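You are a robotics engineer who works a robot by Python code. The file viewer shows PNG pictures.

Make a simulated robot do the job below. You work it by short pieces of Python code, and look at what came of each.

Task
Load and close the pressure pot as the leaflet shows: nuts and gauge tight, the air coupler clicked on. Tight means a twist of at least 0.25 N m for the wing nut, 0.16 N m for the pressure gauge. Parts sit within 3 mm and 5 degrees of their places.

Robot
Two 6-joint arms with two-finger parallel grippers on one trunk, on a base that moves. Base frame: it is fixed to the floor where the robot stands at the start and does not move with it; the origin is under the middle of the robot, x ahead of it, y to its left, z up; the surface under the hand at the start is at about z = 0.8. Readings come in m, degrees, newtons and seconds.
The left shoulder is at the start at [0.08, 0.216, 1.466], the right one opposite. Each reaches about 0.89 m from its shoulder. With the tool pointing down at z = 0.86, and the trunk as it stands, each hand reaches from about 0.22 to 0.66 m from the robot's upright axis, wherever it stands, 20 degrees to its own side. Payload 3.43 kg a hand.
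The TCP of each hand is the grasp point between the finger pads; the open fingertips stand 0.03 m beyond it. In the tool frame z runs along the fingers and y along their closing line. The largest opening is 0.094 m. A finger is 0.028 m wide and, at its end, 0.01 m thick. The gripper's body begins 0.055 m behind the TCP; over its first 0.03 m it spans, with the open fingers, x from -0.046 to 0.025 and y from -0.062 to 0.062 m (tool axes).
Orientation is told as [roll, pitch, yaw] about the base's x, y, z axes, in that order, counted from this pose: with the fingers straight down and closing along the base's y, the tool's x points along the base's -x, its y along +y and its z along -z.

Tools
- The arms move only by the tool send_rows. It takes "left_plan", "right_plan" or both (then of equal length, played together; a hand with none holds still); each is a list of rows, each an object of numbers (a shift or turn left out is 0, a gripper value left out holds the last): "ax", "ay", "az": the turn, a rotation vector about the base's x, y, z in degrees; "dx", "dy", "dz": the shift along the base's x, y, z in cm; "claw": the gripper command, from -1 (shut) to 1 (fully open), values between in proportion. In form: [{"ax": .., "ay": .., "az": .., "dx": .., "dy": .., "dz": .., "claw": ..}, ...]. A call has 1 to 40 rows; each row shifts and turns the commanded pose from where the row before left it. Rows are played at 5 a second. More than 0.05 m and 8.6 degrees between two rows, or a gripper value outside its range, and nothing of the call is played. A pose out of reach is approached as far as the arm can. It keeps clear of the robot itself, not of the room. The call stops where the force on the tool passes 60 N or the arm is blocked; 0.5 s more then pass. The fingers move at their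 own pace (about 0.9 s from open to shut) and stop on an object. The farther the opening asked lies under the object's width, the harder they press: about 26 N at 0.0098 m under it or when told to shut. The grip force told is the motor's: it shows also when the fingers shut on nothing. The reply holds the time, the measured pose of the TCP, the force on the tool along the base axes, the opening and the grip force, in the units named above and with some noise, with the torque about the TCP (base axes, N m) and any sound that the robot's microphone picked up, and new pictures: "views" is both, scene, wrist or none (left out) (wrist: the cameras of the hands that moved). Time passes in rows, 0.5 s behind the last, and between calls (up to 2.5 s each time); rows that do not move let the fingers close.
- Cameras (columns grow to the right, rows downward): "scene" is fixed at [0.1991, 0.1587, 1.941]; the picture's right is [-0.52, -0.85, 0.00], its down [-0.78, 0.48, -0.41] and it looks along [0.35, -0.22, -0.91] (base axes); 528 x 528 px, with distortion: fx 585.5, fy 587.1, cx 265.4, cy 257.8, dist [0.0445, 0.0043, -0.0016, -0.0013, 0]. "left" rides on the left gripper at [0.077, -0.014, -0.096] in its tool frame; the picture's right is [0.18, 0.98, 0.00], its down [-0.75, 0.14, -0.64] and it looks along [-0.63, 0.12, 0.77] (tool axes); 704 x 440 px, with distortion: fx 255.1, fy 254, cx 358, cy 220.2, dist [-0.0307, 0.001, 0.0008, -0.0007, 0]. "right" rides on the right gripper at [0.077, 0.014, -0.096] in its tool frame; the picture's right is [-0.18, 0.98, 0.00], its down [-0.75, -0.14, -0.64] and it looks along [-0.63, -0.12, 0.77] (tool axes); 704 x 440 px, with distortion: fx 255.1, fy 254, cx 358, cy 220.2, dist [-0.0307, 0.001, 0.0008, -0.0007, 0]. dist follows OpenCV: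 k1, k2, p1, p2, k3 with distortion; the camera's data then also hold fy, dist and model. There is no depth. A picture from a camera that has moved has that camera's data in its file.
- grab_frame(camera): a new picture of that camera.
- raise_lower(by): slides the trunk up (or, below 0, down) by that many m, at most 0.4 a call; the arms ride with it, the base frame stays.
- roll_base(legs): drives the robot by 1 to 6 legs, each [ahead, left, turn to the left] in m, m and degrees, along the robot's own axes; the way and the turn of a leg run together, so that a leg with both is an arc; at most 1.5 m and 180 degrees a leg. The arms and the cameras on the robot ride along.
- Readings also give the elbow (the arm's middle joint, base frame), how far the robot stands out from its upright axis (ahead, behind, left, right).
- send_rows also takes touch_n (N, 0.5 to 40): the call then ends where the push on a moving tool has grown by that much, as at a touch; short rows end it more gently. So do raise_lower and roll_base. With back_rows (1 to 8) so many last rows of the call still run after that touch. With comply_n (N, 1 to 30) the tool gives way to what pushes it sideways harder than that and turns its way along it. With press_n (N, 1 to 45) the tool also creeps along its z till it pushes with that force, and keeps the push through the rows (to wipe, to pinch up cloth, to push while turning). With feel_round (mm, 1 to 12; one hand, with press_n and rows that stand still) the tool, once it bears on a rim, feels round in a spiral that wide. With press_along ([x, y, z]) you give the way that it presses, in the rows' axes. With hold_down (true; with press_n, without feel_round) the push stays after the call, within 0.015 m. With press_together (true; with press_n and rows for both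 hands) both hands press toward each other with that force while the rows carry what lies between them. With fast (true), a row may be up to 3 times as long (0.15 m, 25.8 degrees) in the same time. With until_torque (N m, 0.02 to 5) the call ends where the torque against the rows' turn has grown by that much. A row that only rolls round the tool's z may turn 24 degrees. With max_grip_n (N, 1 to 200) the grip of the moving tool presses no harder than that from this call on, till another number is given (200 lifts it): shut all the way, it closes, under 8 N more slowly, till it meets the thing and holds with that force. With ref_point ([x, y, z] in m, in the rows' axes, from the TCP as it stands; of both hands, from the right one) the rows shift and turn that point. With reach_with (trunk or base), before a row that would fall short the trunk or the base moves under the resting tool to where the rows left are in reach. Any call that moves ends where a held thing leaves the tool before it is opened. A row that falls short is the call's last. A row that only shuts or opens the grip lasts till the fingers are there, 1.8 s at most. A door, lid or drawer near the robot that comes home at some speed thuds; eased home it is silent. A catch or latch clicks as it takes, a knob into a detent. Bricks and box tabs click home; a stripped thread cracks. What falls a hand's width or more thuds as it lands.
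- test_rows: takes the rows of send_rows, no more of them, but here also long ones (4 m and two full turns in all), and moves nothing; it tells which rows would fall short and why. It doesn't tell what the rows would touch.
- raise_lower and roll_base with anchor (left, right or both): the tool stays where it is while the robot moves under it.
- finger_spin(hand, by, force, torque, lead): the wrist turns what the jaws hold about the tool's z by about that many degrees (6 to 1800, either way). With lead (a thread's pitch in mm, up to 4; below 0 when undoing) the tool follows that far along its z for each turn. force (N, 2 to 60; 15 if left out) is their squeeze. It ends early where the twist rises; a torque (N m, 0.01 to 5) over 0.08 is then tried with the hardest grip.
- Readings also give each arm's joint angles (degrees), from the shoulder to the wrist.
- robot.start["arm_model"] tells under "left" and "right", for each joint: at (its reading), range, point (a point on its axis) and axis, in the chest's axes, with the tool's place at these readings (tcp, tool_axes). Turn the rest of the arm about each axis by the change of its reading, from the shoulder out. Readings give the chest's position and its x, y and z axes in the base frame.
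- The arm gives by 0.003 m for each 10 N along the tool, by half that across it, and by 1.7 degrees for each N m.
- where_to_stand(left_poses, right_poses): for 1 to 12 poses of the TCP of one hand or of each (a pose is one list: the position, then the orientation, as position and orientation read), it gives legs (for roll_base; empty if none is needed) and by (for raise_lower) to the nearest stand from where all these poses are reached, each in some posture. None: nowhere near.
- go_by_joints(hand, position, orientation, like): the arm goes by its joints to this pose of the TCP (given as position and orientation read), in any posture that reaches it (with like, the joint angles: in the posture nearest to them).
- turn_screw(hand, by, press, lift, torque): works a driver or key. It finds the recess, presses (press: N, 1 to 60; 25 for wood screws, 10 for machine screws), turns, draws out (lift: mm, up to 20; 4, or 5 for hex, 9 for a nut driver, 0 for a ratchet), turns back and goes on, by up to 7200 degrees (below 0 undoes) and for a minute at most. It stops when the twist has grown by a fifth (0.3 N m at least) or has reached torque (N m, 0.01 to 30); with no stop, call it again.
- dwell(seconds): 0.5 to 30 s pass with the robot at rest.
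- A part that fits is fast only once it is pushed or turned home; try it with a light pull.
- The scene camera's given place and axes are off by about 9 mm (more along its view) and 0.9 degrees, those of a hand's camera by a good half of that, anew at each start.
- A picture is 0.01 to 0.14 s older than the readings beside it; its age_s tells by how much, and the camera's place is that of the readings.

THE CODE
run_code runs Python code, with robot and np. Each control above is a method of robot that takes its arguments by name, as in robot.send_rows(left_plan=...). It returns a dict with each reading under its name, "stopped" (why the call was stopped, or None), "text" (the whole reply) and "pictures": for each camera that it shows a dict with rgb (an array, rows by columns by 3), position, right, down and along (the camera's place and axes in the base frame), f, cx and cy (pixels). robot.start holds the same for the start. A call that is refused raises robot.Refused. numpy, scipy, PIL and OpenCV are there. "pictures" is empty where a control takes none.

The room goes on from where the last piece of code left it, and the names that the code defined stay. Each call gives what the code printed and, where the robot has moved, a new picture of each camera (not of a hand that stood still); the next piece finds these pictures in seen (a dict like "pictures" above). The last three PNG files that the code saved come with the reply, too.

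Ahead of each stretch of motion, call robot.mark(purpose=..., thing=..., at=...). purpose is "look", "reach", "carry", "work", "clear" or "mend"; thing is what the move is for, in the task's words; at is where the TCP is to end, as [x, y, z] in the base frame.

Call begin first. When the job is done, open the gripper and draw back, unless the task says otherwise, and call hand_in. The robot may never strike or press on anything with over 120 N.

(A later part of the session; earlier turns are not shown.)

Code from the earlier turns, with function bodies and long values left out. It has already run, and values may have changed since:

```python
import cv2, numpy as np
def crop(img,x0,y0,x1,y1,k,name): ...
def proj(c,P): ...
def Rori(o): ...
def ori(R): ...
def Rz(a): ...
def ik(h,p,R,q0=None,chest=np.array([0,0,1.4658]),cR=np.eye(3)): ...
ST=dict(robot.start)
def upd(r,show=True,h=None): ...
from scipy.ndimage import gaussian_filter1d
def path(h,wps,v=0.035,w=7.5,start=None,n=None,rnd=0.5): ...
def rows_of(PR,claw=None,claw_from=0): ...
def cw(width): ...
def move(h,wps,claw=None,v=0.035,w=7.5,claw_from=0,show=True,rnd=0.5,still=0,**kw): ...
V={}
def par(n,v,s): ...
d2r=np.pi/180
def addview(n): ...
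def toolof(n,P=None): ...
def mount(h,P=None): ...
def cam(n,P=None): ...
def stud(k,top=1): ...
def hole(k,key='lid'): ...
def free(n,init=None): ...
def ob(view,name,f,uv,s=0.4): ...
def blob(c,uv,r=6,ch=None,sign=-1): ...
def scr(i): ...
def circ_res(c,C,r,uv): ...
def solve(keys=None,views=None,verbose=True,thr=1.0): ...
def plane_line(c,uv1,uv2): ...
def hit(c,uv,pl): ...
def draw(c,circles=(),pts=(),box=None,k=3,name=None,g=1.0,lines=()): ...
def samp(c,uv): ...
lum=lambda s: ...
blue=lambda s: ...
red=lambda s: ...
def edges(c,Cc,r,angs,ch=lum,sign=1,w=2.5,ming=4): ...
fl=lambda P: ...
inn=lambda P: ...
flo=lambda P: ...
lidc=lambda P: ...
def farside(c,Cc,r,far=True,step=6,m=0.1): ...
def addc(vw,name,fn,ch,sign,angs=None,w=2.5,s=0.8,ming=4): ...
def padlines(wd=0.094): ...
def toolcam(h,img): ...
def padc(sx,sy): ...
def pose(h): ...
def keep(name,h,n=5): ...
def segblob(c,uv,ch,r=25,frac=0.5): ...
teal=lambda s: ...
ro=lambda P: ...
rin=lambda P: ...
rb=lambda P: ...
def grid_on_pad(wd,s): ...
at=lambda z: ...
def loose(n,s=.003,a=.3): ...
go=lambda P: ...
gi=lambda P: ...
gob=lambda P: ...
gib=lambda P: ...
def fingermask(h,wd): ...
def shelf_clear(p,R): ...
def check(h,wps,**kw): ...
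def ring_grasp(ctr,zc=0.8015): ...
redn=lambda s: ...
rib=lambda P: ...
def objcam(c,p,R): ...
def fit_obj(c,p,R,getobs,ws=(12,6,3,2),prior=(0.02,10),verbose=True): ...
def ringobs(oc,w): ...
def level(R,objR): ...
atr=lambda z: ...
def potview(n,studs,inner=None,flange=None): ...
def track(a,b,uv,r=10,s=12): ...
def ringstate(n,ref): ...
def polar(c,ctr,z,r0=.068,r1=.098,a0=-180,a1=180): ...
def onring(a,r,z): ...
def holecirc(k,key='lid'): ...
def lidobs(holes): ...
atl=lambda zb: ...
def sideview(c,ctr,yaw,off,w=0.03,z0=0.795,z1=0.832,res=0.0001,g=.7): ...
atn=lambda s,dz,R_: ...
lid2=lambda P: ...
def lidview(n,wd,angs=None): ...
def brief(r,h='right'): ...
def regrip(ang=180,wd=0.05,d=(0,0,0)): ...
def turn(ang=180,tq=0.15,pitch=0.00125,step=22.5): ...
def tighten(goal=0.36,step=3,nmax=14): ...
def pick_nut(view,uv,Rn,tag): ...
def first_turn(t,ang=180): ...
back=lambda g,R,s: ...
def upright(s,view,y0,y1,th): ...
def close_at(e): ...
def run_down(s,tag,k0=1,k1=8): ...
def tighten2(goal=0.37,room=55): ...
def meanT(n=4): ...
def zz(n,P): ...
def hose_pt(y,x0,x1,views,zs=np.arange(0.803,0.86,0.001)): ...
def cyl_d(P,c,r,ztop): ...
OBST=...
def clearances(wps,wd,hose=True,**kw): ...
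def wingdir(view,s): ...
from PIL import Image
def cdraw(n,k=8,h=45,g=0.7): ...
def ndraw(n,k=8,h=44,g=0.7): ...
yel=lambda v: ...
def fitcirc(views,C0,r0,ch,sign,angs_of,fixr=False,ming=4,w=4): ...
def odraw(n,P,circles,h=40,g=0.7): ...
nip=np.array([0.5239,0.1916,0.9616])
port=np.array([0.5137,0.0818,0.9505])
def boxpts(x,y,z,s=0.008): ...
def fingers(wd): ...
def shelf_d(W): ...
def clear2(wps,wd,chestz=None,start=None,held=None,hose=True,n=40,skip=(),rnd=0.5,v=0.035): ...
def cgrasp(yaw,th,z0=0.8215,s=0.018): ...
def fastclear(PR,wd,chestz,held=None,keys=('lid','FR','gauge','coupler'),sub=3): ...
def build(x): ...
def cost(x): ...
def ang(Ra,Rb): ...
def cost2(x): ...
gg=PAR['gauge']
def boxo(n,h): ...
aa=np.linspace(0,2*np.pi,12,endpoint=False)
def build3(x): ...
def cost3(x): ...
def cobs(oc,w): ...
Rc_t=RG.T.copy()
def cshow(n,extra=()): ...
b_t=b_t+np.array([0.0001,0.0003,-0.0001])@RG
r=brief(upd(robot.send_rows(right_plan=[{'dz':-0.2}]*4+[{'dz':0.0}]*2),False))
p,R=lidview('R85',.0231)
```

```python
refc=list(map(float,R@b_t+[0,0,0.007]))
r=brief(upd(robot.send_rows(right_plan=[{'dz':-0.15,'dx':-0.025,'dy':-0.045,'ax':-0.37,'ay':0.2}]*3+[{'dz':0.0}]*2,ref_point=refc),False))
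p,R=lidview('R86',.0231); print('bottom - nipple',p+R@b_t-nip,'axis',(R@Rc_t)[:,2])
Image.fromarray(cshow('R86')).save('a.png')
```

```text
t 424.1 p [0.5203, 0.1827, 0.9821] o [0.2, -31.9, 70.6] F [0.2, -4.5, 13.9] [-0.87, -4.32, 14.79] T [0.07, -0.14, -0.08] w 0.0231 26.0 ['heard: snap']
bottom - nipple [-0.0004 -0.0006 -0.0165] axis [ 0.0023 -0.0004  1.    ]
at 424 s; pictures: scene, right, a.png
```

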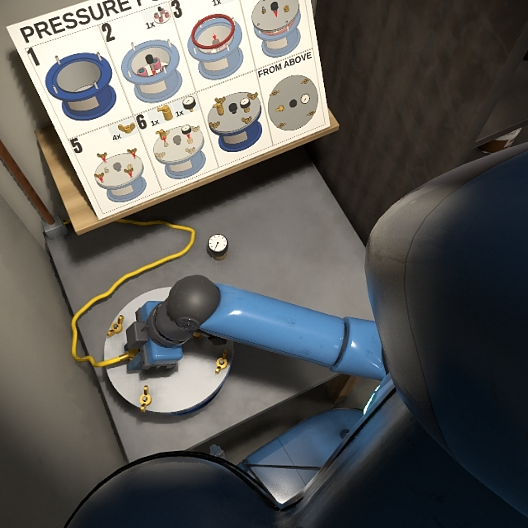

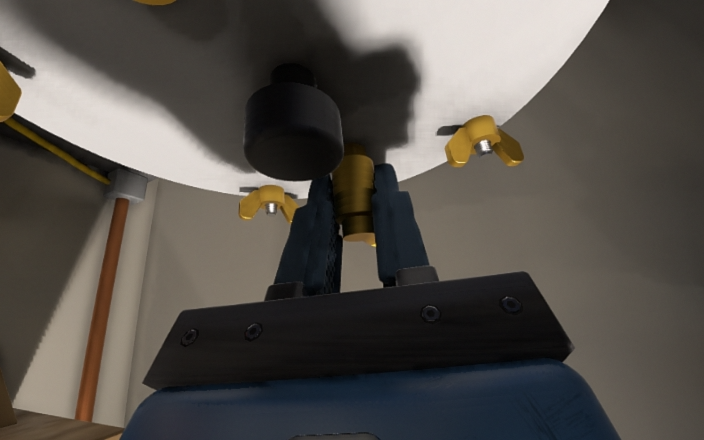

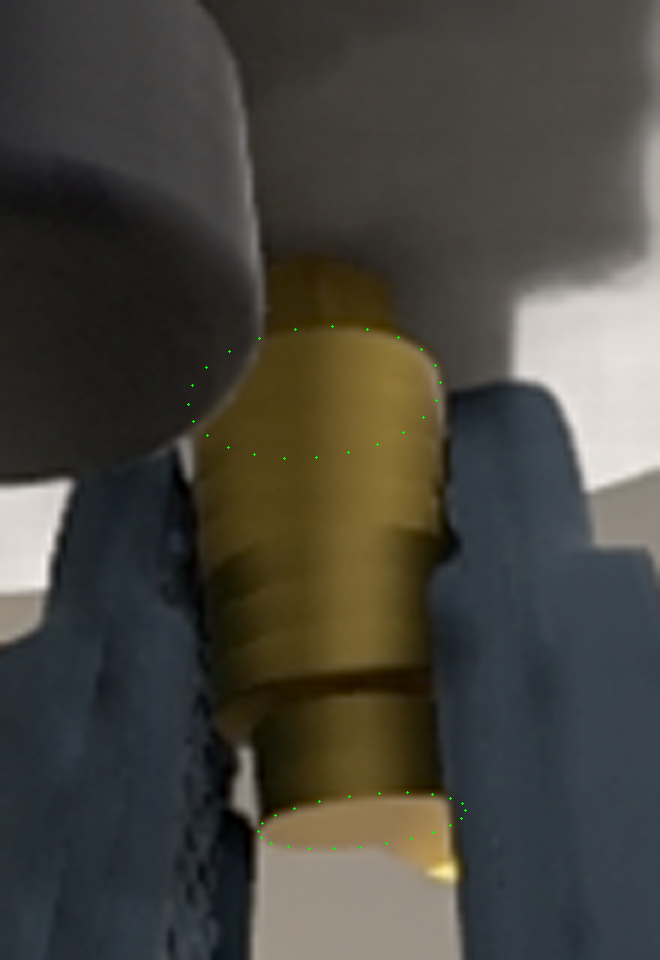

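```python
r=brief(upd(robot.send_rows(right_plan=[{'dz':0.29,'dx':0.017,'dy':0.04,'ax':0.28,'ay':-0.17}]*4+[{'dz':0.0}]*2,ref_point=refc),False))
p,R=lidview('R87',.0231); print('bottom - nipple',p+R@b_t-nip,'axis',(R@Rc_t)[:,2])
Image.fromarray(cshow('R87')).save('a.png')
```

```text
t 425.4 p [0.5202, 0.1828, 0.9822] o [-0.1, -31.9, 70.9] F [0.1, -2.9, -6.3] [-0.21, -2.47, -5.82] T [-0.2, 0.03, -0.17] w 0.0231 25.8 []
bottom - nipple [-0.0004 -0.0007 -0.0164] axis [-0.002   0.0017  1.    ]
at 425 s; pictures: scene, a.png
```

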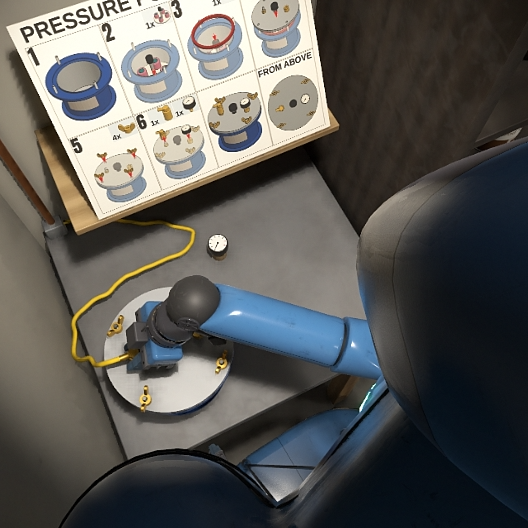

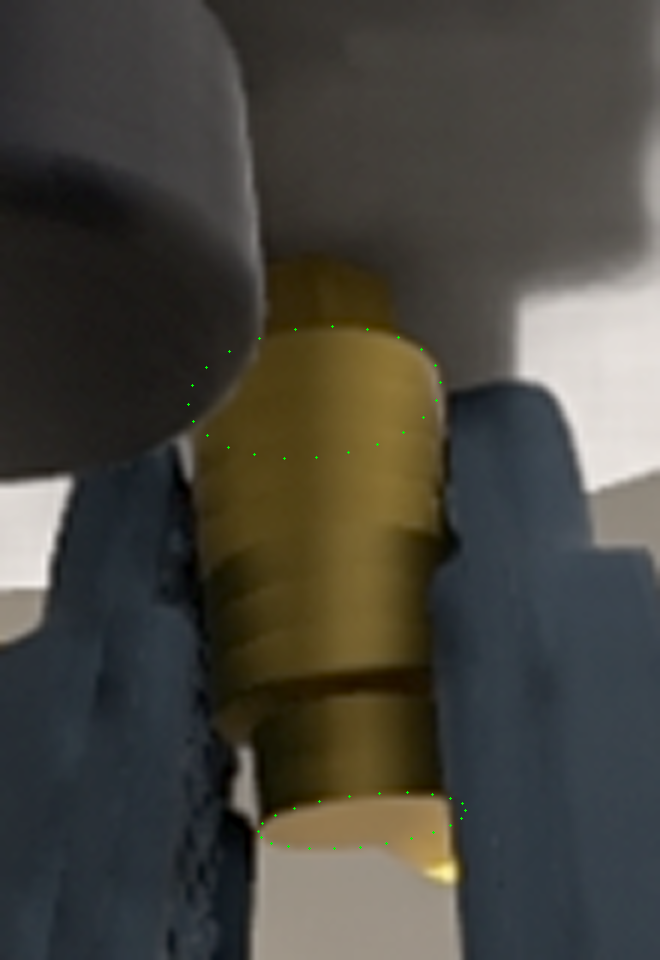

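```python
gv=['R74','R75','R76','R77','R80']
xg=fitcirc(gv,gg,0.018,lum,-1,lambda n,x:np.arange(0,360,8),w=4,ming=10)
def gdraw(n,h):
    return odraw(n,np.r_[xg[:2],0.83],[(xg[:3],xg[3]),(np.r_[xg[:2],.852],.021),(np.r_[xg[:2],.836],.021),(np.r_[xg[:2],.82],.016),(np.r_[xg[:2],.8],.016)],h,.55)
Image.fromarray(np.hstack([cv2.resize(gdraw(n,h),(660,660)) for n,h in(('R76',75),('R77',105),('R80',75))])).save('a.png')
```

```text
{'R74': 45, 'R75': 45, 'R76': 45, 'R77': 45, 'R80': 29} 0.31 [ 0.6871 -0.05    0.8538  0.0186]
at 425 s; pictures: a.png
```

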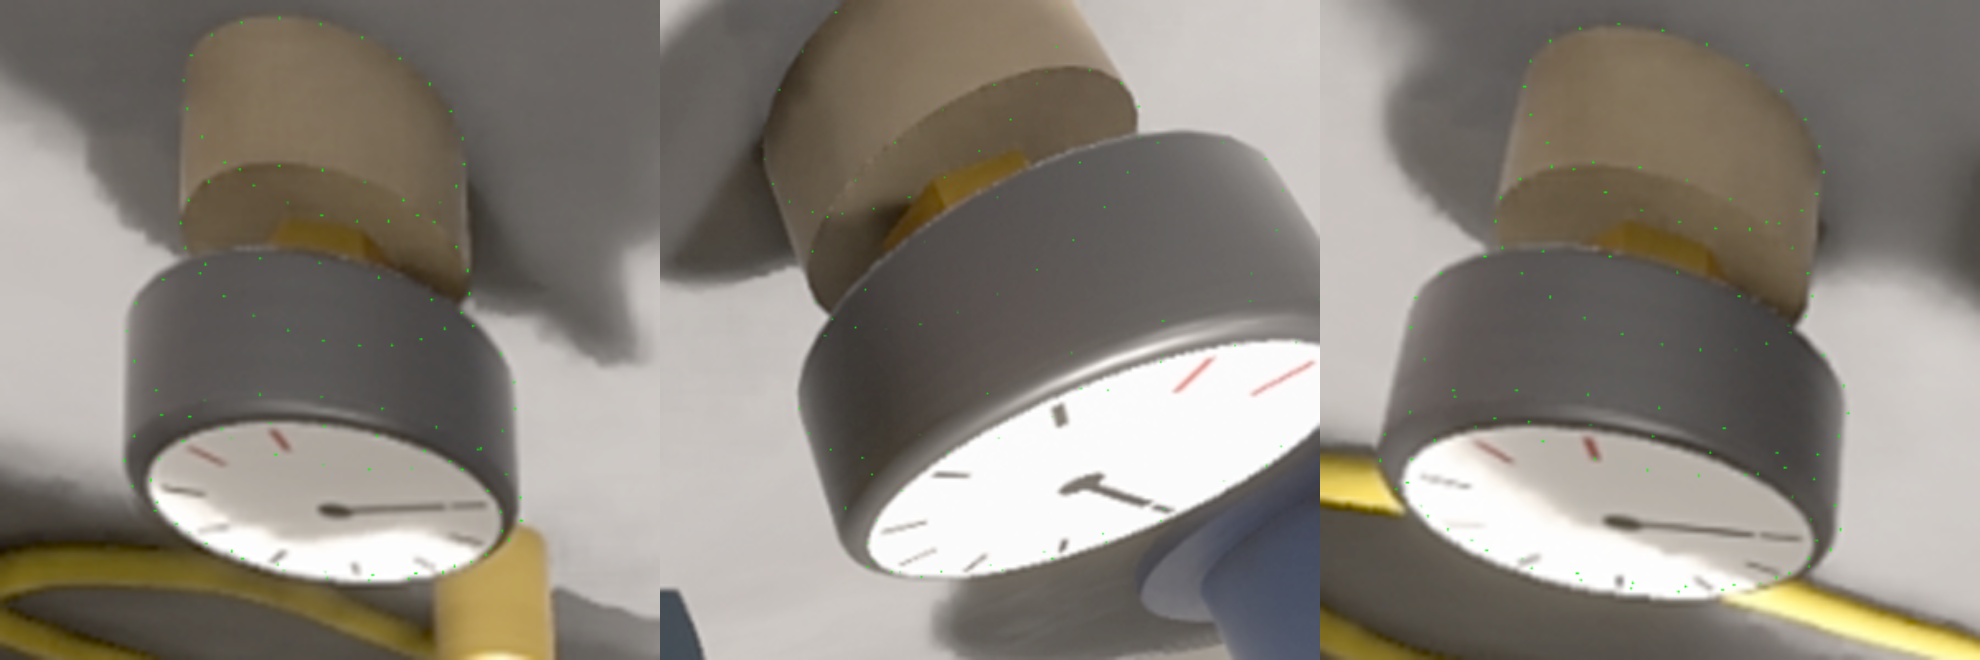

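```python
gg=xg[:3].copy(); OBST['gauge']=(gg,0.021,0.854); OBST['coupler']=(nip,0.012,0.987); OBST.pop('nipple',None)
Rg=Rori([0,-25,35]); pg=np.r_[gg[:2],0.8455]-Rg[:,2]*0.018
p0,R0=pose('right')
wg=[(p0-R0[:,2]*0.05,R0),(np.array([0.60,0.01,1.0]),Rori([0,-28,45])),(pg-Rg[:,2]*0.042,Rg)]
clear2(wg,.062,hose=False,rnd=0.4,v=0.025); clear2([(pg,Rg)],.062,hose=False,start=wg[-1]); check('right',wg+[(pg,Rg)])
```

```text
{'shelf': (0.0384, 32), 'lid': (0.0143, 0), 'FR': (0.0033, 26), 'FL': (0.0082, 0), 'NL': (0.0086, 0), 'knob': (0.0125, 14), 'gauge': (0.022, 40), 'coupler': (0.0189, 0), 'port': (0.0278, 18)} ikerr 0.0 q end [-15.   9.   0.  82.   9. -68. -21.] max dq [1. 1. 0. 2. 0. 2. 1.]
{'shelf': (0.0383, 25), 'gauge': (0.01, 25), 'table': (0.0287, 40)} ikerr 0.0 q end [-16.  13.   0.  70.   9. -60. -22.] max dq [0. 0. 0. 0. 0. 0. 0.]
shelf clearance 0.0385 | every row is in reach
at 425 s; pictures: scene
```

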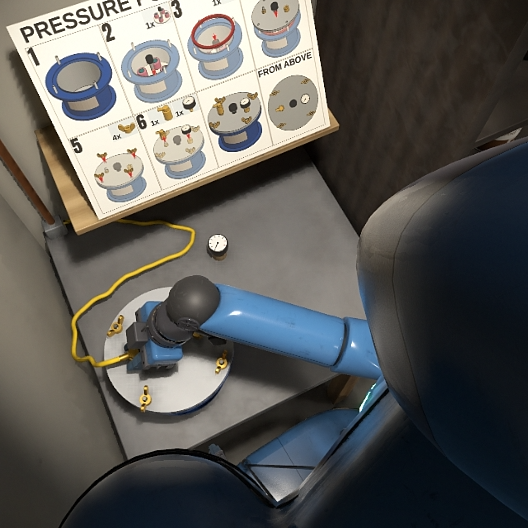

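```python
wg=[(p0-R0[:,2]*0.052,R0),(np.array([0.618,-0.018,0.998]),Rori([0,-28,45])),(pg-Rg[:,2]*0.042,Rg)]
clear2(wg,.062,hose=False,rnd=0.4,v=0.025)
robot.mark(purpose='clear',thing='air coupler',at=list(map(float,wg[0][0])))
r=brief(upd(robot.send_rows(right_plan=[{'dz':-0.27,'dy':-0.03,'claw':cw(0.046)},{'claw':cw(0.046)}]),False))
robot.mark(purpose='reach',thing='pressure gauge',at=list(map(float,pg)))
r=move('right',wg,claw=cw(0.062),claw_from=4,v=0.025,rnd=0.4,show=False); brief(r)
keep('R88','right'); keep('S29','scene')
x=fitcirc(['R88'],gg,0.0186,lum,-1,lambda n,x:np.arange(0,360,8),w=4,ming=10,fixr=True)
print(pose('right')[0]-wg[-1][0])
crop(V['S29']['rgb'],40,200,280,440,4,'a.png')
```

```text
{'shelf': (0.0299, 33), 'lid': (0.0143, 0), 'FR': (0.0122, 24), 'FL': (0.0082, 0), 'NL': (0.0086, 0), 'knob': (0.0152, 13), 'gauge': (0.022, 40), 'coupler': (0.0189, 0), 'port': (0.0295, 17)} ikerr 0.0 q end [-15.   9.   0.  82.   9. -68. -21.] max dq [1. 1. 0. 2. 0. 2. 1.]
t 426.4 p [0.5218, 0.1848, 0.9821] o [-0.1, -31.9, 70.9] F [0.4, 0.0, 0.1]  T [-0.01, 0.01, 0.0] w 0.0462 0.1 []
t 430.2 p [0.6666, -0.0647, 0.8984] o [0.5, -25.2, 34.8] F [-0.2, 0.2, -0.3]  T [-0.02, -0.02, -0.03] w 0.0618 0.1 []
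{'R88': 15} 0.15 [ 0.6878 -0.0502  0.8543  0.0186]
[-0.     -0.0002 -0.0009]
at 430 s; pictures: scene, right, a.png
```

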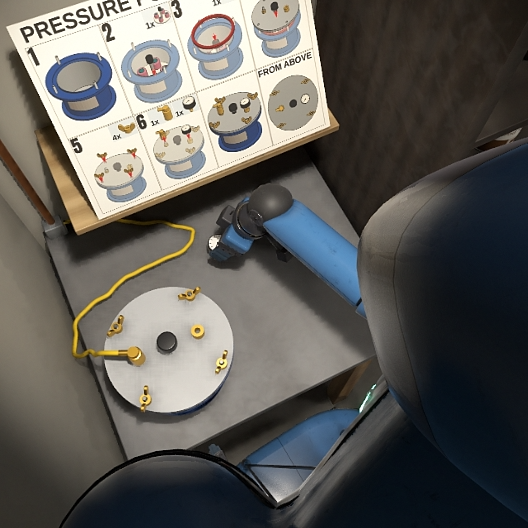

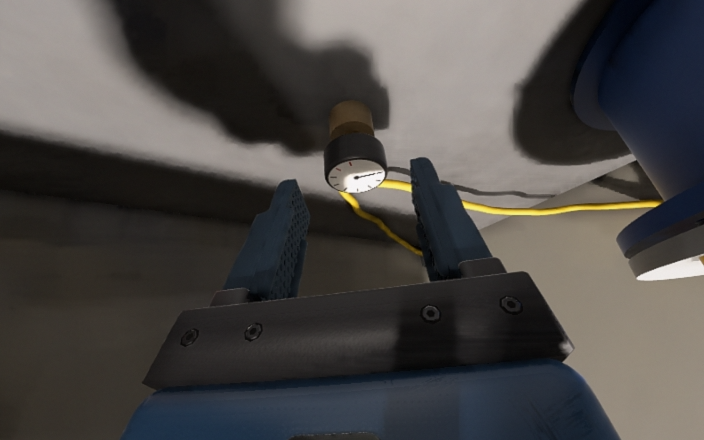

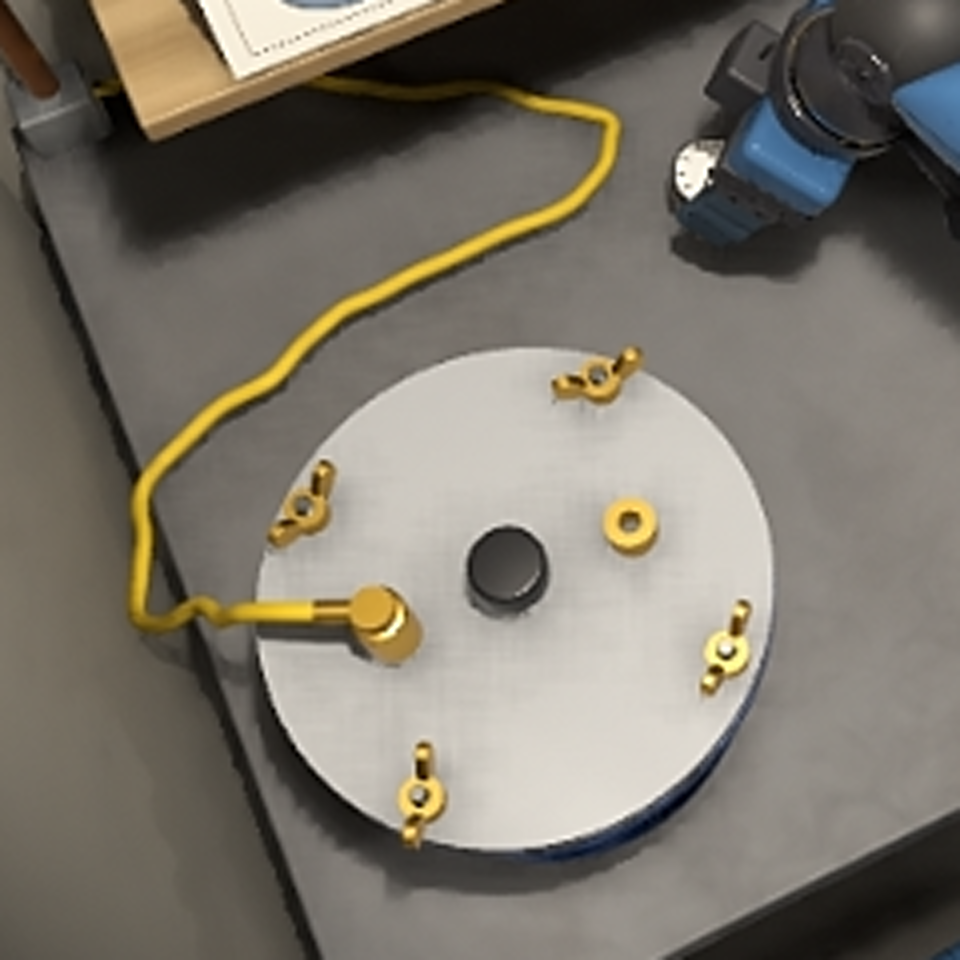

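```python
pg2=pg+(x[:3]-gg)*0.6
r=move('right',[(pg2,Rg)],v=0.014,show=False); brief(r)
keep('R89','right'); fingermask('right',.062)
x=fitcirc(['R89'],gg,0.0186,lum,-1,lambda n,x:np.arange(0,360,8),w=4,ming=10,fixr=True)
p,R=toolof('R89'); ft=(x[:3]-p)@R; print('face in tool',ft)
if abs(ft[1])<0.003:
    close_at(R[:,1]*ft[1])
    keep('R90','right'); fingermask('right',.042)
    x=fitcirc(['R90'],gg,0.0186,lum,-1,lambda n,x:np.arange(0,360,8),w=4,ming=10,fixr=True)
    p,R=toolof('R90'); print('face in tool',(x[:3]-p)@R)
    Image.fromarray(np.hstack([cv2.resize(gdraw(n,80),(800,800)) for n in('R89','R90')])).save('a.png')
```

```text
t 431.5 p [0.6791, -0.0547, 0.8622] o [-0.3, -24.7, 35.1] F [0.3, 0.4, -0.7]  T [0.01, 0.0, 0.0] w 0.0618 0.0 []
{'R89': 44} 0.1 [ 0.6871 -0.0505  0.8542  0.0186]
face in tool [-0.0043 -0.0007  0.0111]
t 432.7 p [0.6798, -0.0548, 0.8609] o [-0.3, -24.7, 35.1] F [0.1, -0.5, -0.5]  T [-0.02, 0.02, 0.03] w 0.0406 25.9 []
{'R90': 26} 0.18 [ 0.6869 -0.0507  0.8547  0.0186]
face in tool [-0.004   0.0001  0.0097]
at 433 s; pictures: scene, right, a.png
```

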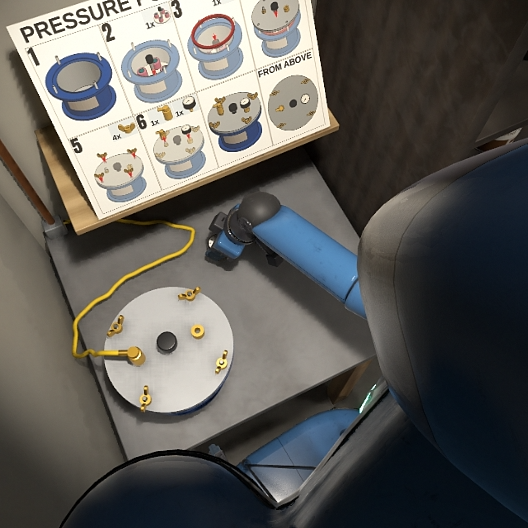

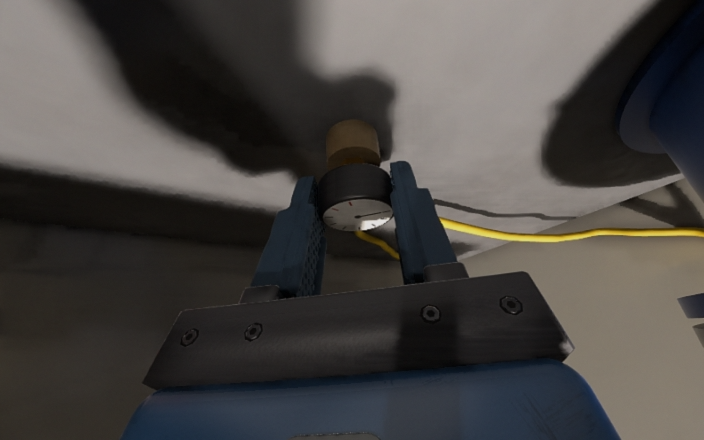

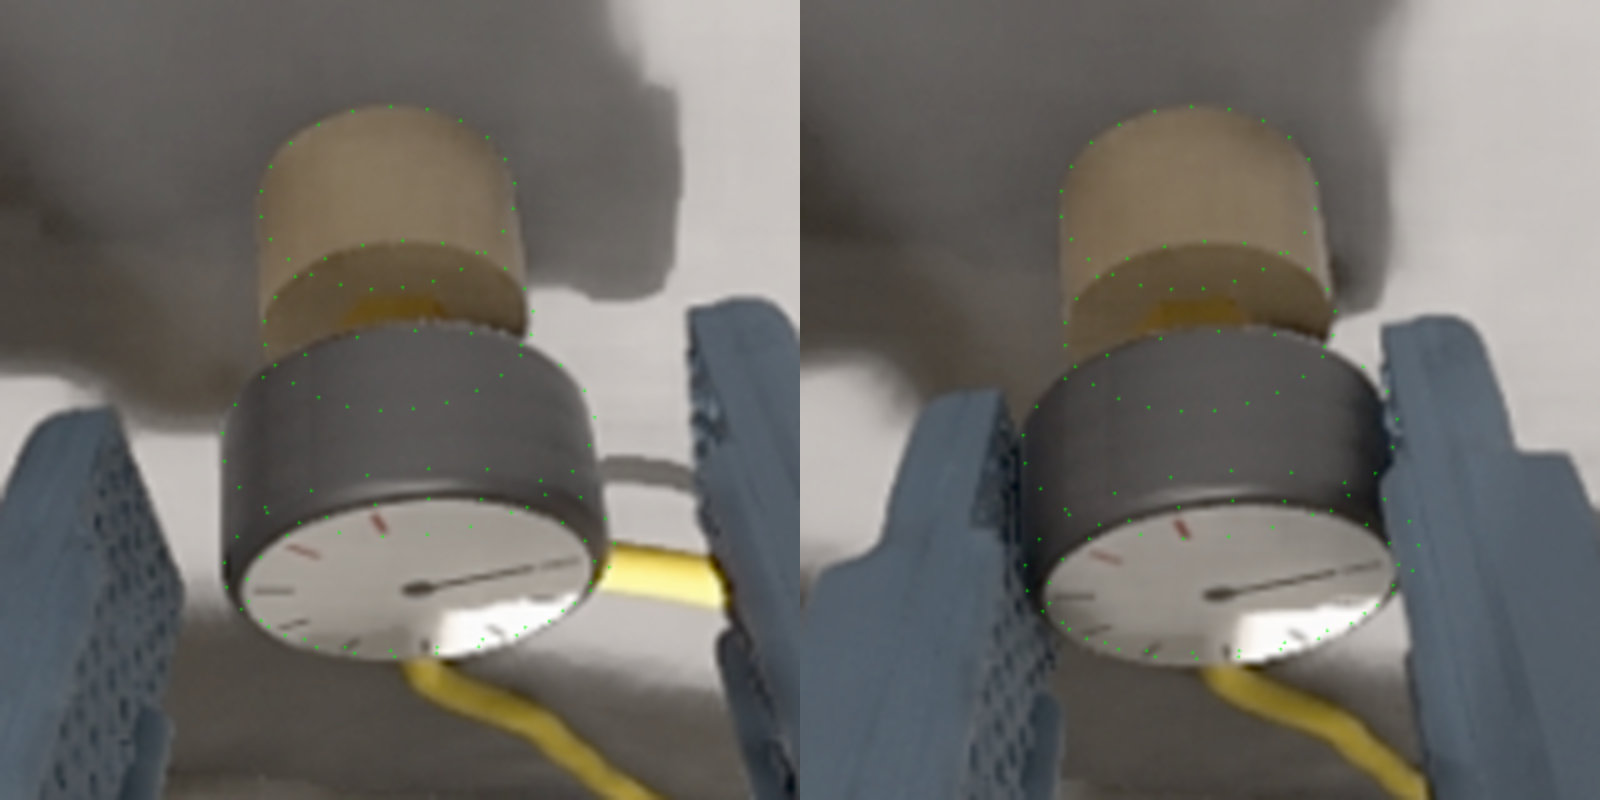

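```python
pG,RG=toolof('R90'); f_t=(x[:3]-pG)@RG; Rg_t=RG.T.copy()
gw=np.r_[np.concatenate([np.c_[x[0]+r_*np.cos(aa),x[1]+r_*np.sin(aa),z+0*aa] for z,r_ in((.803,.005),(.82,.009),(.835,.021),(.854,.021))])]
heldG=(gw-pG)@RG
OBST['holder']=(gg,0.016,0.82)
for cz in (1.4665,1.4945):
    ch=np.r_[ST['chest position'][:2],cz]
    for y in (190,20,-120): print(cz,y,*[np.round(v,1) for v in ik('right',np.r_[port[:2],1.006],Rori([0,0,y]),[-44,20,0,90,0,-110,44-y],ch)])
Rp=Rz(85)@RG; pp=port+[0,0,0.056]-Rp@f_t
st=(pG+[0,0,0.028],RG)
wp=[(np.array([0.635,-0.03,0.985]),Rz(22)@RG),(np.array([0.555,0.03,1.03]),Rz(62)@RG),(pp,Rp)]
clear2(wp,.042,chestz=1.4945,start=st,held=heldG,hose=False,skip=('gauge',),v=0.025); check('right',[st]+wp)
```

```text
1.4665 190 [ -43.9   15.6    0.    96.2    0.  -111.8 -146.1] 0.0
1.4665 20 [ -43.9   15.5    0.    96.2    0.  -111.8   23.9] 0.0
1.4665 -120 [ -43.9   15.6    0.    96.2    0.  -111.8  163.9] 0.0
1.4945 190 [ -43.9   14.6    0.    92.5    0.  -107.  -146.1] 0.0
1.4945 20 [ -43.9   14.6    0.    92.5    0.  -107.1   23.9] 0.0
1.4945 -120 [ -43.9   14.6    0.    92.5    0.  -107.   163.9] 0.0
{'shelf': (0.0083, 11), 'lid': (0.0198, 40), 'FR': (0.0113, 27), 'NR': (0.0349, 40), 'knob': (0.0245, 40), 'port': (0.0038, 40), 'holder': (0.011, 0), 'table': (0.031, 0)} ikerr 0.0 q end [ -32.   12.    0.   94.   25. -103.  -82.] max dq [1. 1. 0. 2. 1. 2. 2.]
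shelf clearance 0.0272 | every row is in reach
at 433 s; pictures: scene
```

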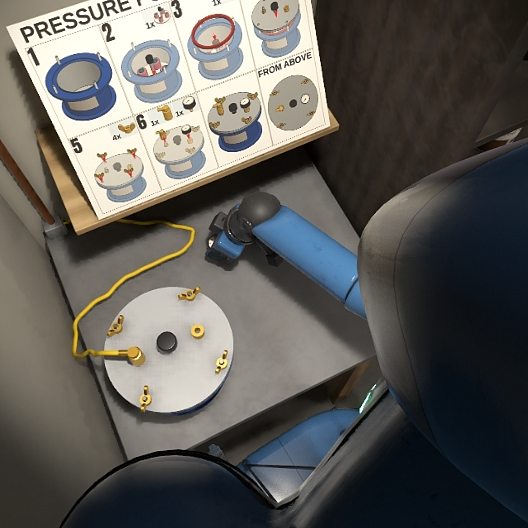

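```python
wp=[(pG+[0,0,0.032],RG),(np.array([0.61,-0.04,0.975]),Rz(22)@RG),(np.array([0.545,0.025,1.028]),Rz(62)@RG),(pp,Rp)]
clear2(wp,.042,held=heldG,hose=False,skip=('gauge','holder'),v=0.022,rnd=0.3)
PR=path('right',wp,v=0.022,rnd=0.3); print((PR[0][:5]-PR[0][0]).round(4))
t=robot.test_rows(right_plan=rows_of(PR))['text']; print(t); assert 'every row' in t
robot.mark(purpose='carry',thing='pressure gauge',at=list(map(float,pp-[0,0,0.018])))
p0,R0=pose('right')
rows=[{'dz':0.5},{'dz':0.9},{'dz':1.2}]+rows_of(path('right',[(p0+[-0.003,0,0.04],RG)]+wp[1:],v=0.022,rnd=0.4,start=(p0+[0,0,0.026],R0)))
r=brief(upd(robot.send_rows(right_plan=rows),False))
p,R=lidview('R91',.042); keep('S30','scene')
print('face - port',p+R@f_t-port,'axis',(R@Rg_t)[:,2])
def gshow(n,L=0.046):
    p,R=toolof(n); oc=objcam(cam(n),p+R@f_t,R@Rg_t)
    return draw(oc,circles=[([0,0,0],.0186),([0,0,-.0185],.021),([0,0,-L],.005)],box=(300,90,410,250),k=6,g=.7)
b=draw(cam('R91'),circles=[(port,.0053),(port,.0115)],box=(300,90,410,250),k=6,g=.7)
Image.fromarray(np.hstack([gshow('R91'),b])).save('a.png')
```

```text
{'shelf': (0.0273, 14), 'lid': (0.0198, 40), 'FR': (0.0208, 29), 'NR': (0.0349, 40), 'knob': (0.0245, 40), 'port': (0.0038, 40), 'table': (0.0029, 0)} ikerr 0.0 q end [ -32.   13.    0.   98.   26. -108.  -80.] max dq [1. 1. 0. 2. 1. 2. 2.]
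[[ 0.      0.      0.    ]
 [ 0.     -0.      0.0093]
 [-0.0006  0.0001  0.0277]
 [-0.0107  0.0023  0.0445]
 [-0.0242  0.0052  0.06  ]]
every row is in reach
t 436.8 p [0.5161, 0.0748, 1.0138] o [-0.6, -25.0, 120.3] F [-0.4, 0.0, -0.8]  T [-0.01, -0.01, 0.0] w 0.0406 26.5 []
face - port [-0.0004 -0.0004  0.0561] axis [-0.0009 -0.0062  1.    ]
at 437 s; pictures: scene, right, a.png
```

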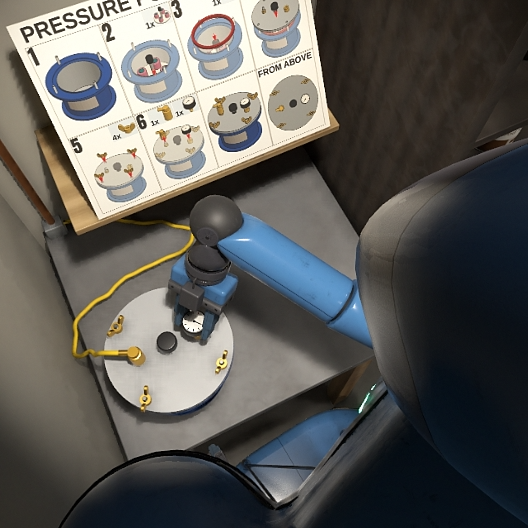

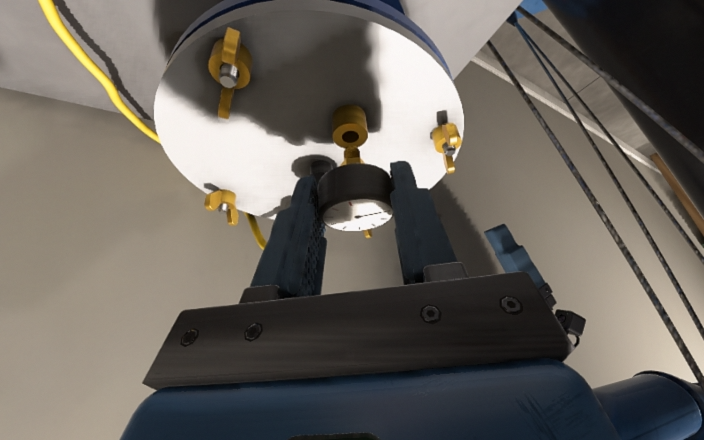

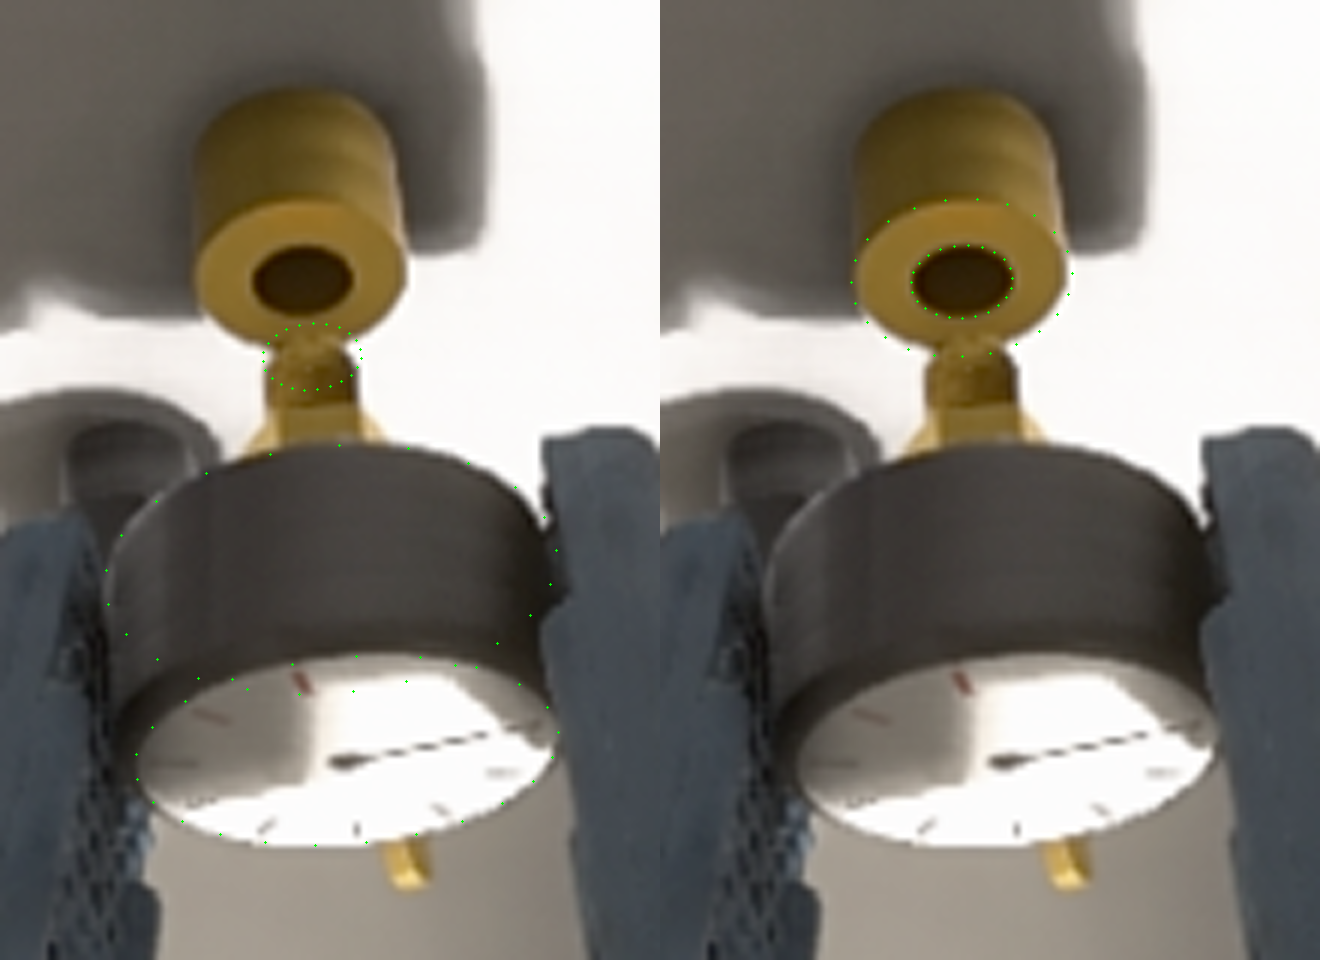

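```python
ax=(R@Rg_t)[:,2]; tipv=R@f_t-ax*0.045; e=port-(p+tipv); print(e)
rows=[{'dz':-0.35,'dx':e[0]*50,'dy':e[1]*50,'ax':-0.17}]*2+[{'dz':-0.15}]*11
r=brief(upd(robot.send_rows(right_plan=rows,touch_n=5,ref_point=list(map(float,tipv))),False))
p,R=lidview('R92',.042)
print('face - port',p+R@f_t-port,'axis',(R@Rg_t)[:,2])
b=draw(cam('R92'),circles=[(port,.0053),(port,.0115)],box=(300,90,410,250),k=6,g=.7)
Image.fromarray(np.hstack([gshow('R92'),b])).save('a.png')
```

```text
[ 0.0004  0.0002 -0.0111]
t 439.5 p [0.5179, 0.0747, 0.9964] o [0.0, -24.8, 120.1] F [0.1, -0.1, 0.2]  T [-0.06, 0.04, -0.01] w 0.0406 26.2 ["stopped in row 11 (right hand): the force on the tool changed by as much as was asked; the commanded pose now lies on the row's line, as far along as the tool got"]
face - port [ 0.0006 -0.0005  0.0394] axis [0.0049 0.0015 1.    ]
at 439 s; pictures: scene, right, a.png
```

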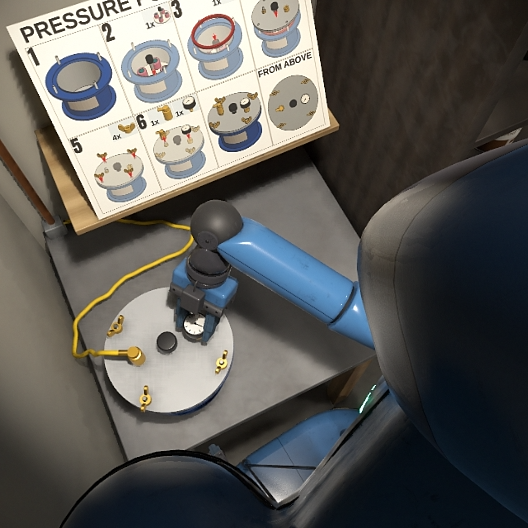

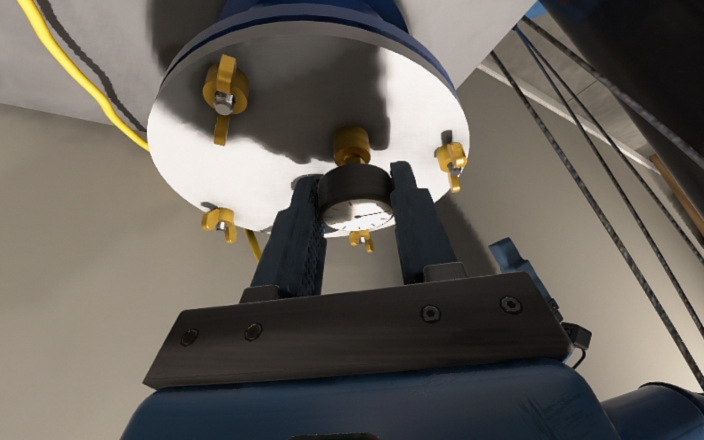

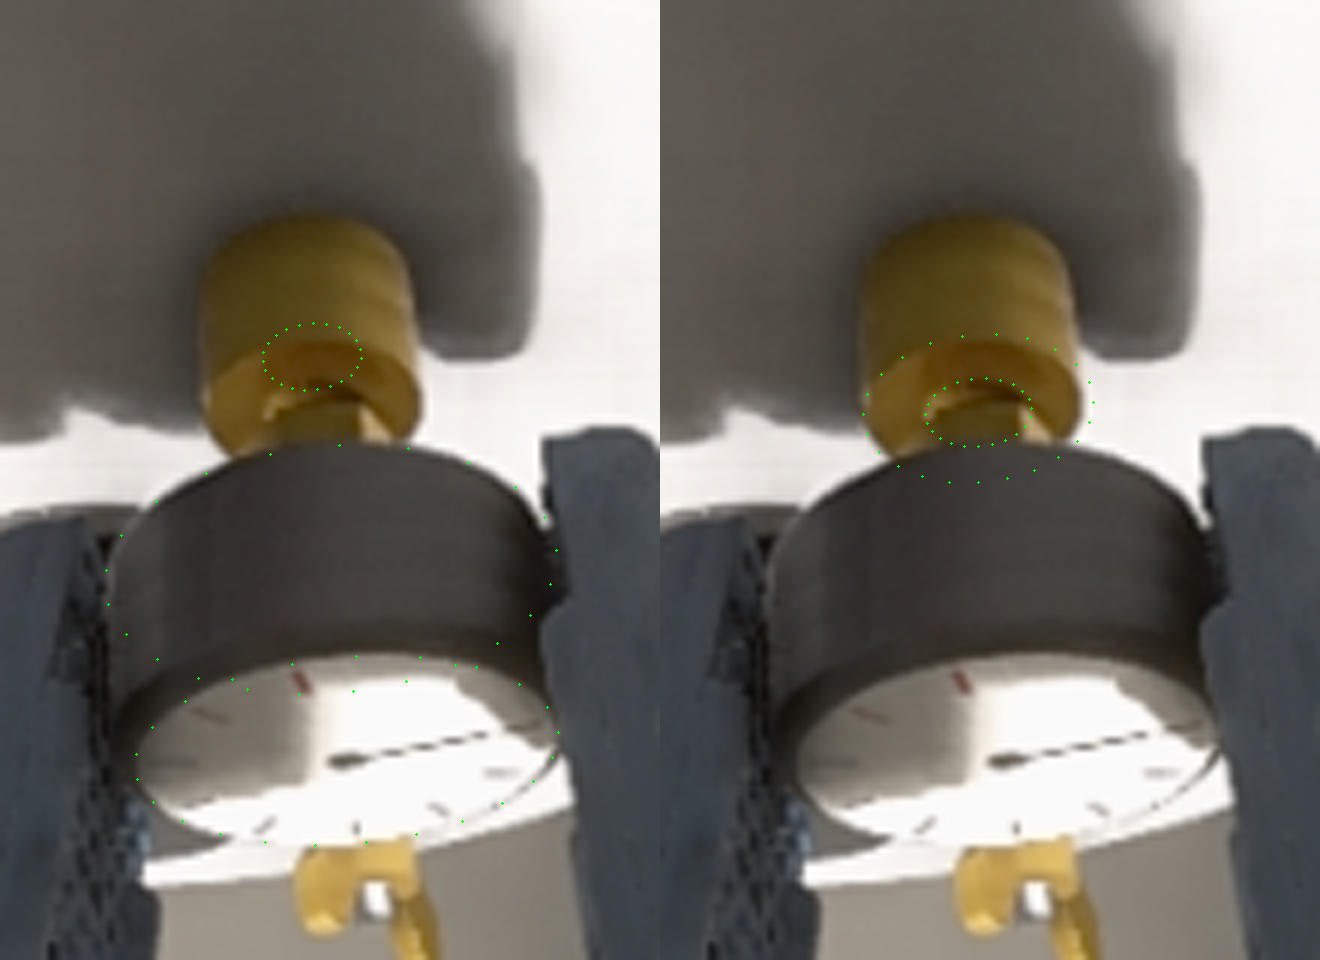

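```python
robot.mark(purpose='work',thing='pressure gauge',at=[float(port[0]),float(port[1]),1.002])
refg=np.r_[port[:2],0.96]-p; refg[:2]=0.5*refg[:2]+0.5*(R@f_t-(R@Rg_t)[:,2]*0.03)[:2]
rows=[{'dz':-0.08,'az':-4,'dx':-0.02,'dy':0.02}]+[{'az':-8,'dz':-0.003}]*11
t=robot.test_rows(right_plan=rows)['text']; print(t); assert 'every row' in t
r=brief(upd(robot.send_rows(right_plan=rows,ref_point=list(map(float,refg)),until_torque=0.15),False))
p,R=lidview('R93',.042)
print('face - port',p+R@f_t-port,'axis',(R@Rg_t)[:,2])
b=draw(cam('R93'),circles=[(port,.0053),(port,.0115)],box=(300,90,410,250),k=6,g=.7)
Image.fromarray(np.hstack([gshow('R93'),b])).save('a.png')
```

```text
every row is in reach
t 442.2 p [0.506, 0.0784, 0.9969] o [-0.1, -24.6, 27.7] F [-0.2, -2.9, -0.4]  T [-0.01, 0.06, 0.02] w 0.0406 26.0 []
face - port [-0.0009 -0.0001  0.0392] axis [ 0.0044 -0.0027  1.    ]
at 442 s; pictures: scene, right, a.png
```

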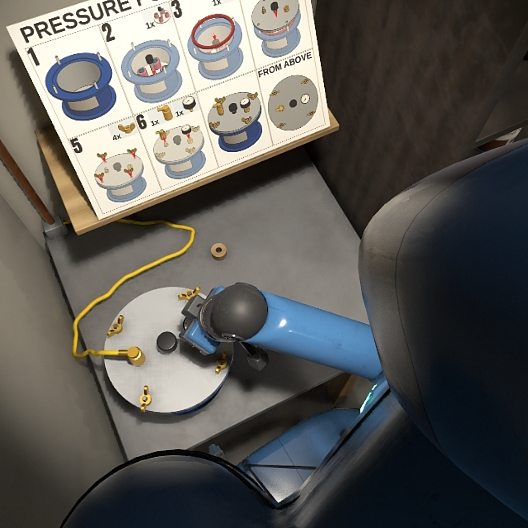

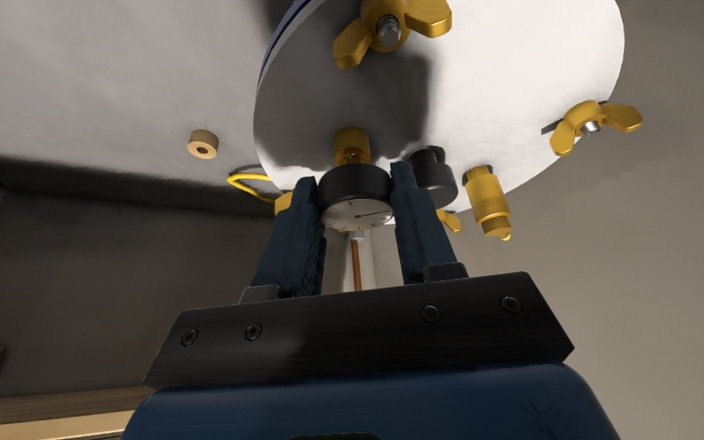

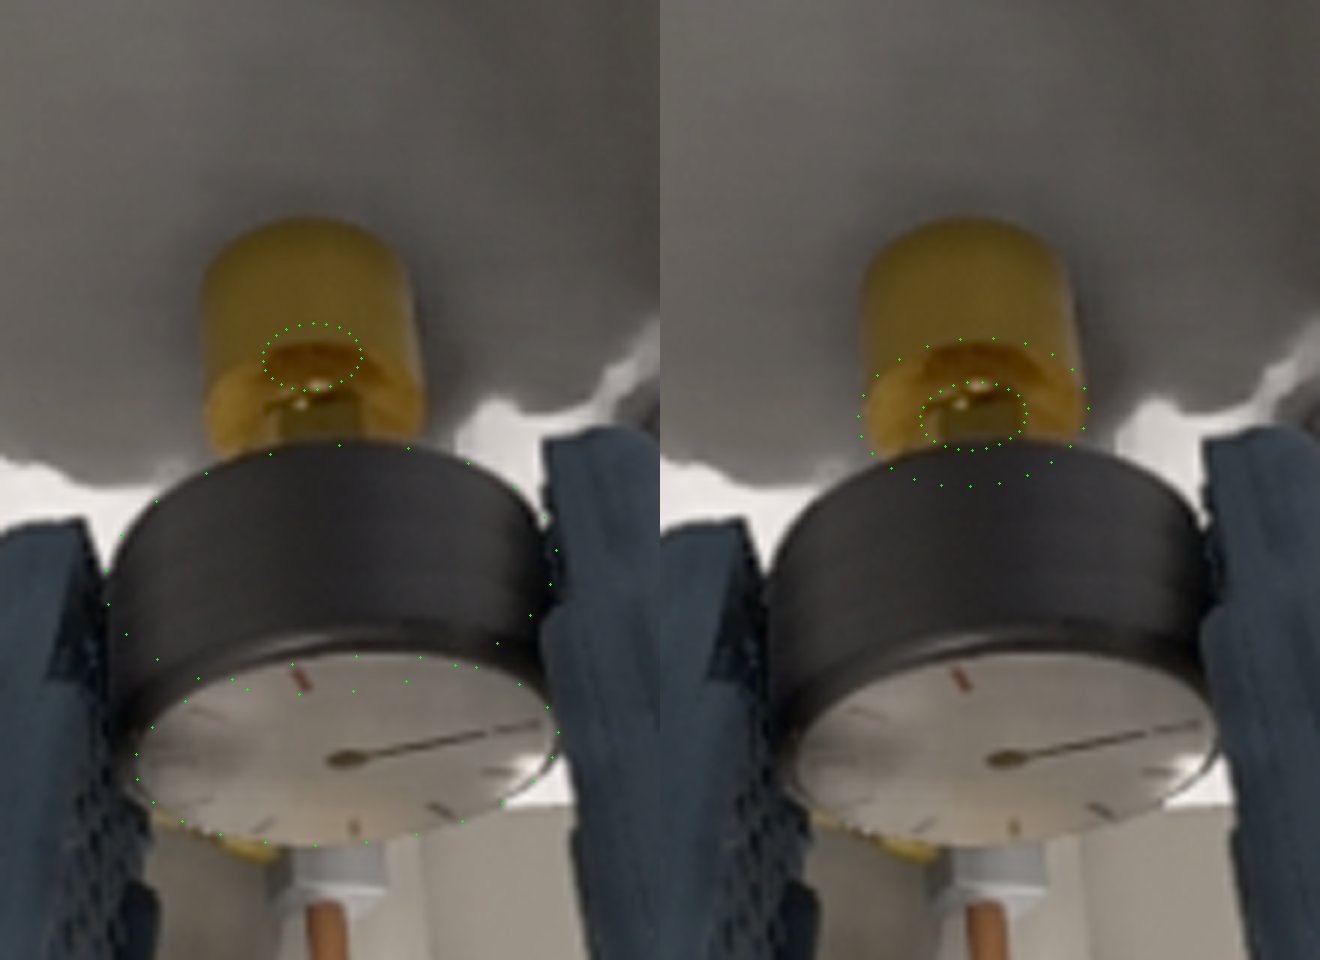

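```python
tgG=np.r_[port[:2],1.0072]
w1=[(tgG,[0,0,55])]
clear2(w1,.054,hose=False,skip=('gauge','holder'))
rows=[{'claw':cw(0.054)}]+rows_of(path('right',w1,w=8.2,start=(p+[0,0.0004,0],R),rnd=0))+[{'az':150/7}]*7
t=robot.test_rows(right_plan=rows+[{'az':-22.5}]*14)['text']; print(t); assert 'every row' in t
r=brief(upd(robot.send_rows(right_plan=rows),False)); print(r['right_joint angles'])
def gface(n,wd):
    p,R=lidview(n,wd)
    x=fitcirc([n],np.r_[port[:2],p[2]-0.0175],0.0186,lum,-1,lambda n,x:np.arange(0,360,6),w=5,ming=6,fixr=True)
    c=cam(n); a=np.arange(0,360,1.); v=np.array([lum(samp(c,proj(c,x[:3]+[0,0,.0005]+np.arange(.005,.012,.001)[:,None]*[np.cos(b*d2r),np.sin(b*d2r),0]))).mean() for b in a])
    v=v/gaussian_filter1d(v,12,mode='wrap')
    print('tcp-port',(p-port).round(4),'face-port',(x[:3]-port).round(4),'needle',a[v.argmin()],'o',ori(R).round(1)); return x[:3]-p,R
e,R=gface('R94',.054)
```

```text
{'lid': (0.0285, 0), 'FR': (0.0215, 28), 'NR': (0.0246, 36), 'knob': (0.0055, 0), 'port': (0.0205, 0)} ikerr 0.0 q end [ -44.   16.    0.   96.    0. -112.  -11.] max dq [0. 0. 0. 0. 0. 1. 1.]
every row is in reach
t 445.9 p [0.5138, 0.0822, 1.0057] o [0.0, -0.2, -154.7] F [0.3, 0.4, 0.0]  T [-0.07, 0.01, -0.04] w 0.0544 0.0 []
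[-43.8, 15.7, 0.0, 96.1, 0.1, -112.0, -161.4]
{'R94': 60} 0.19 [0.5136 0.082  0.9884 0.0186]
tcp-port [0.0006 0.0006 0.0557] face-port [-0.0001  0.0002  0.0379] needle 121.0 o [  -0.1   -0.2 -154.8]
at 446 s; pictures: scene, right
```

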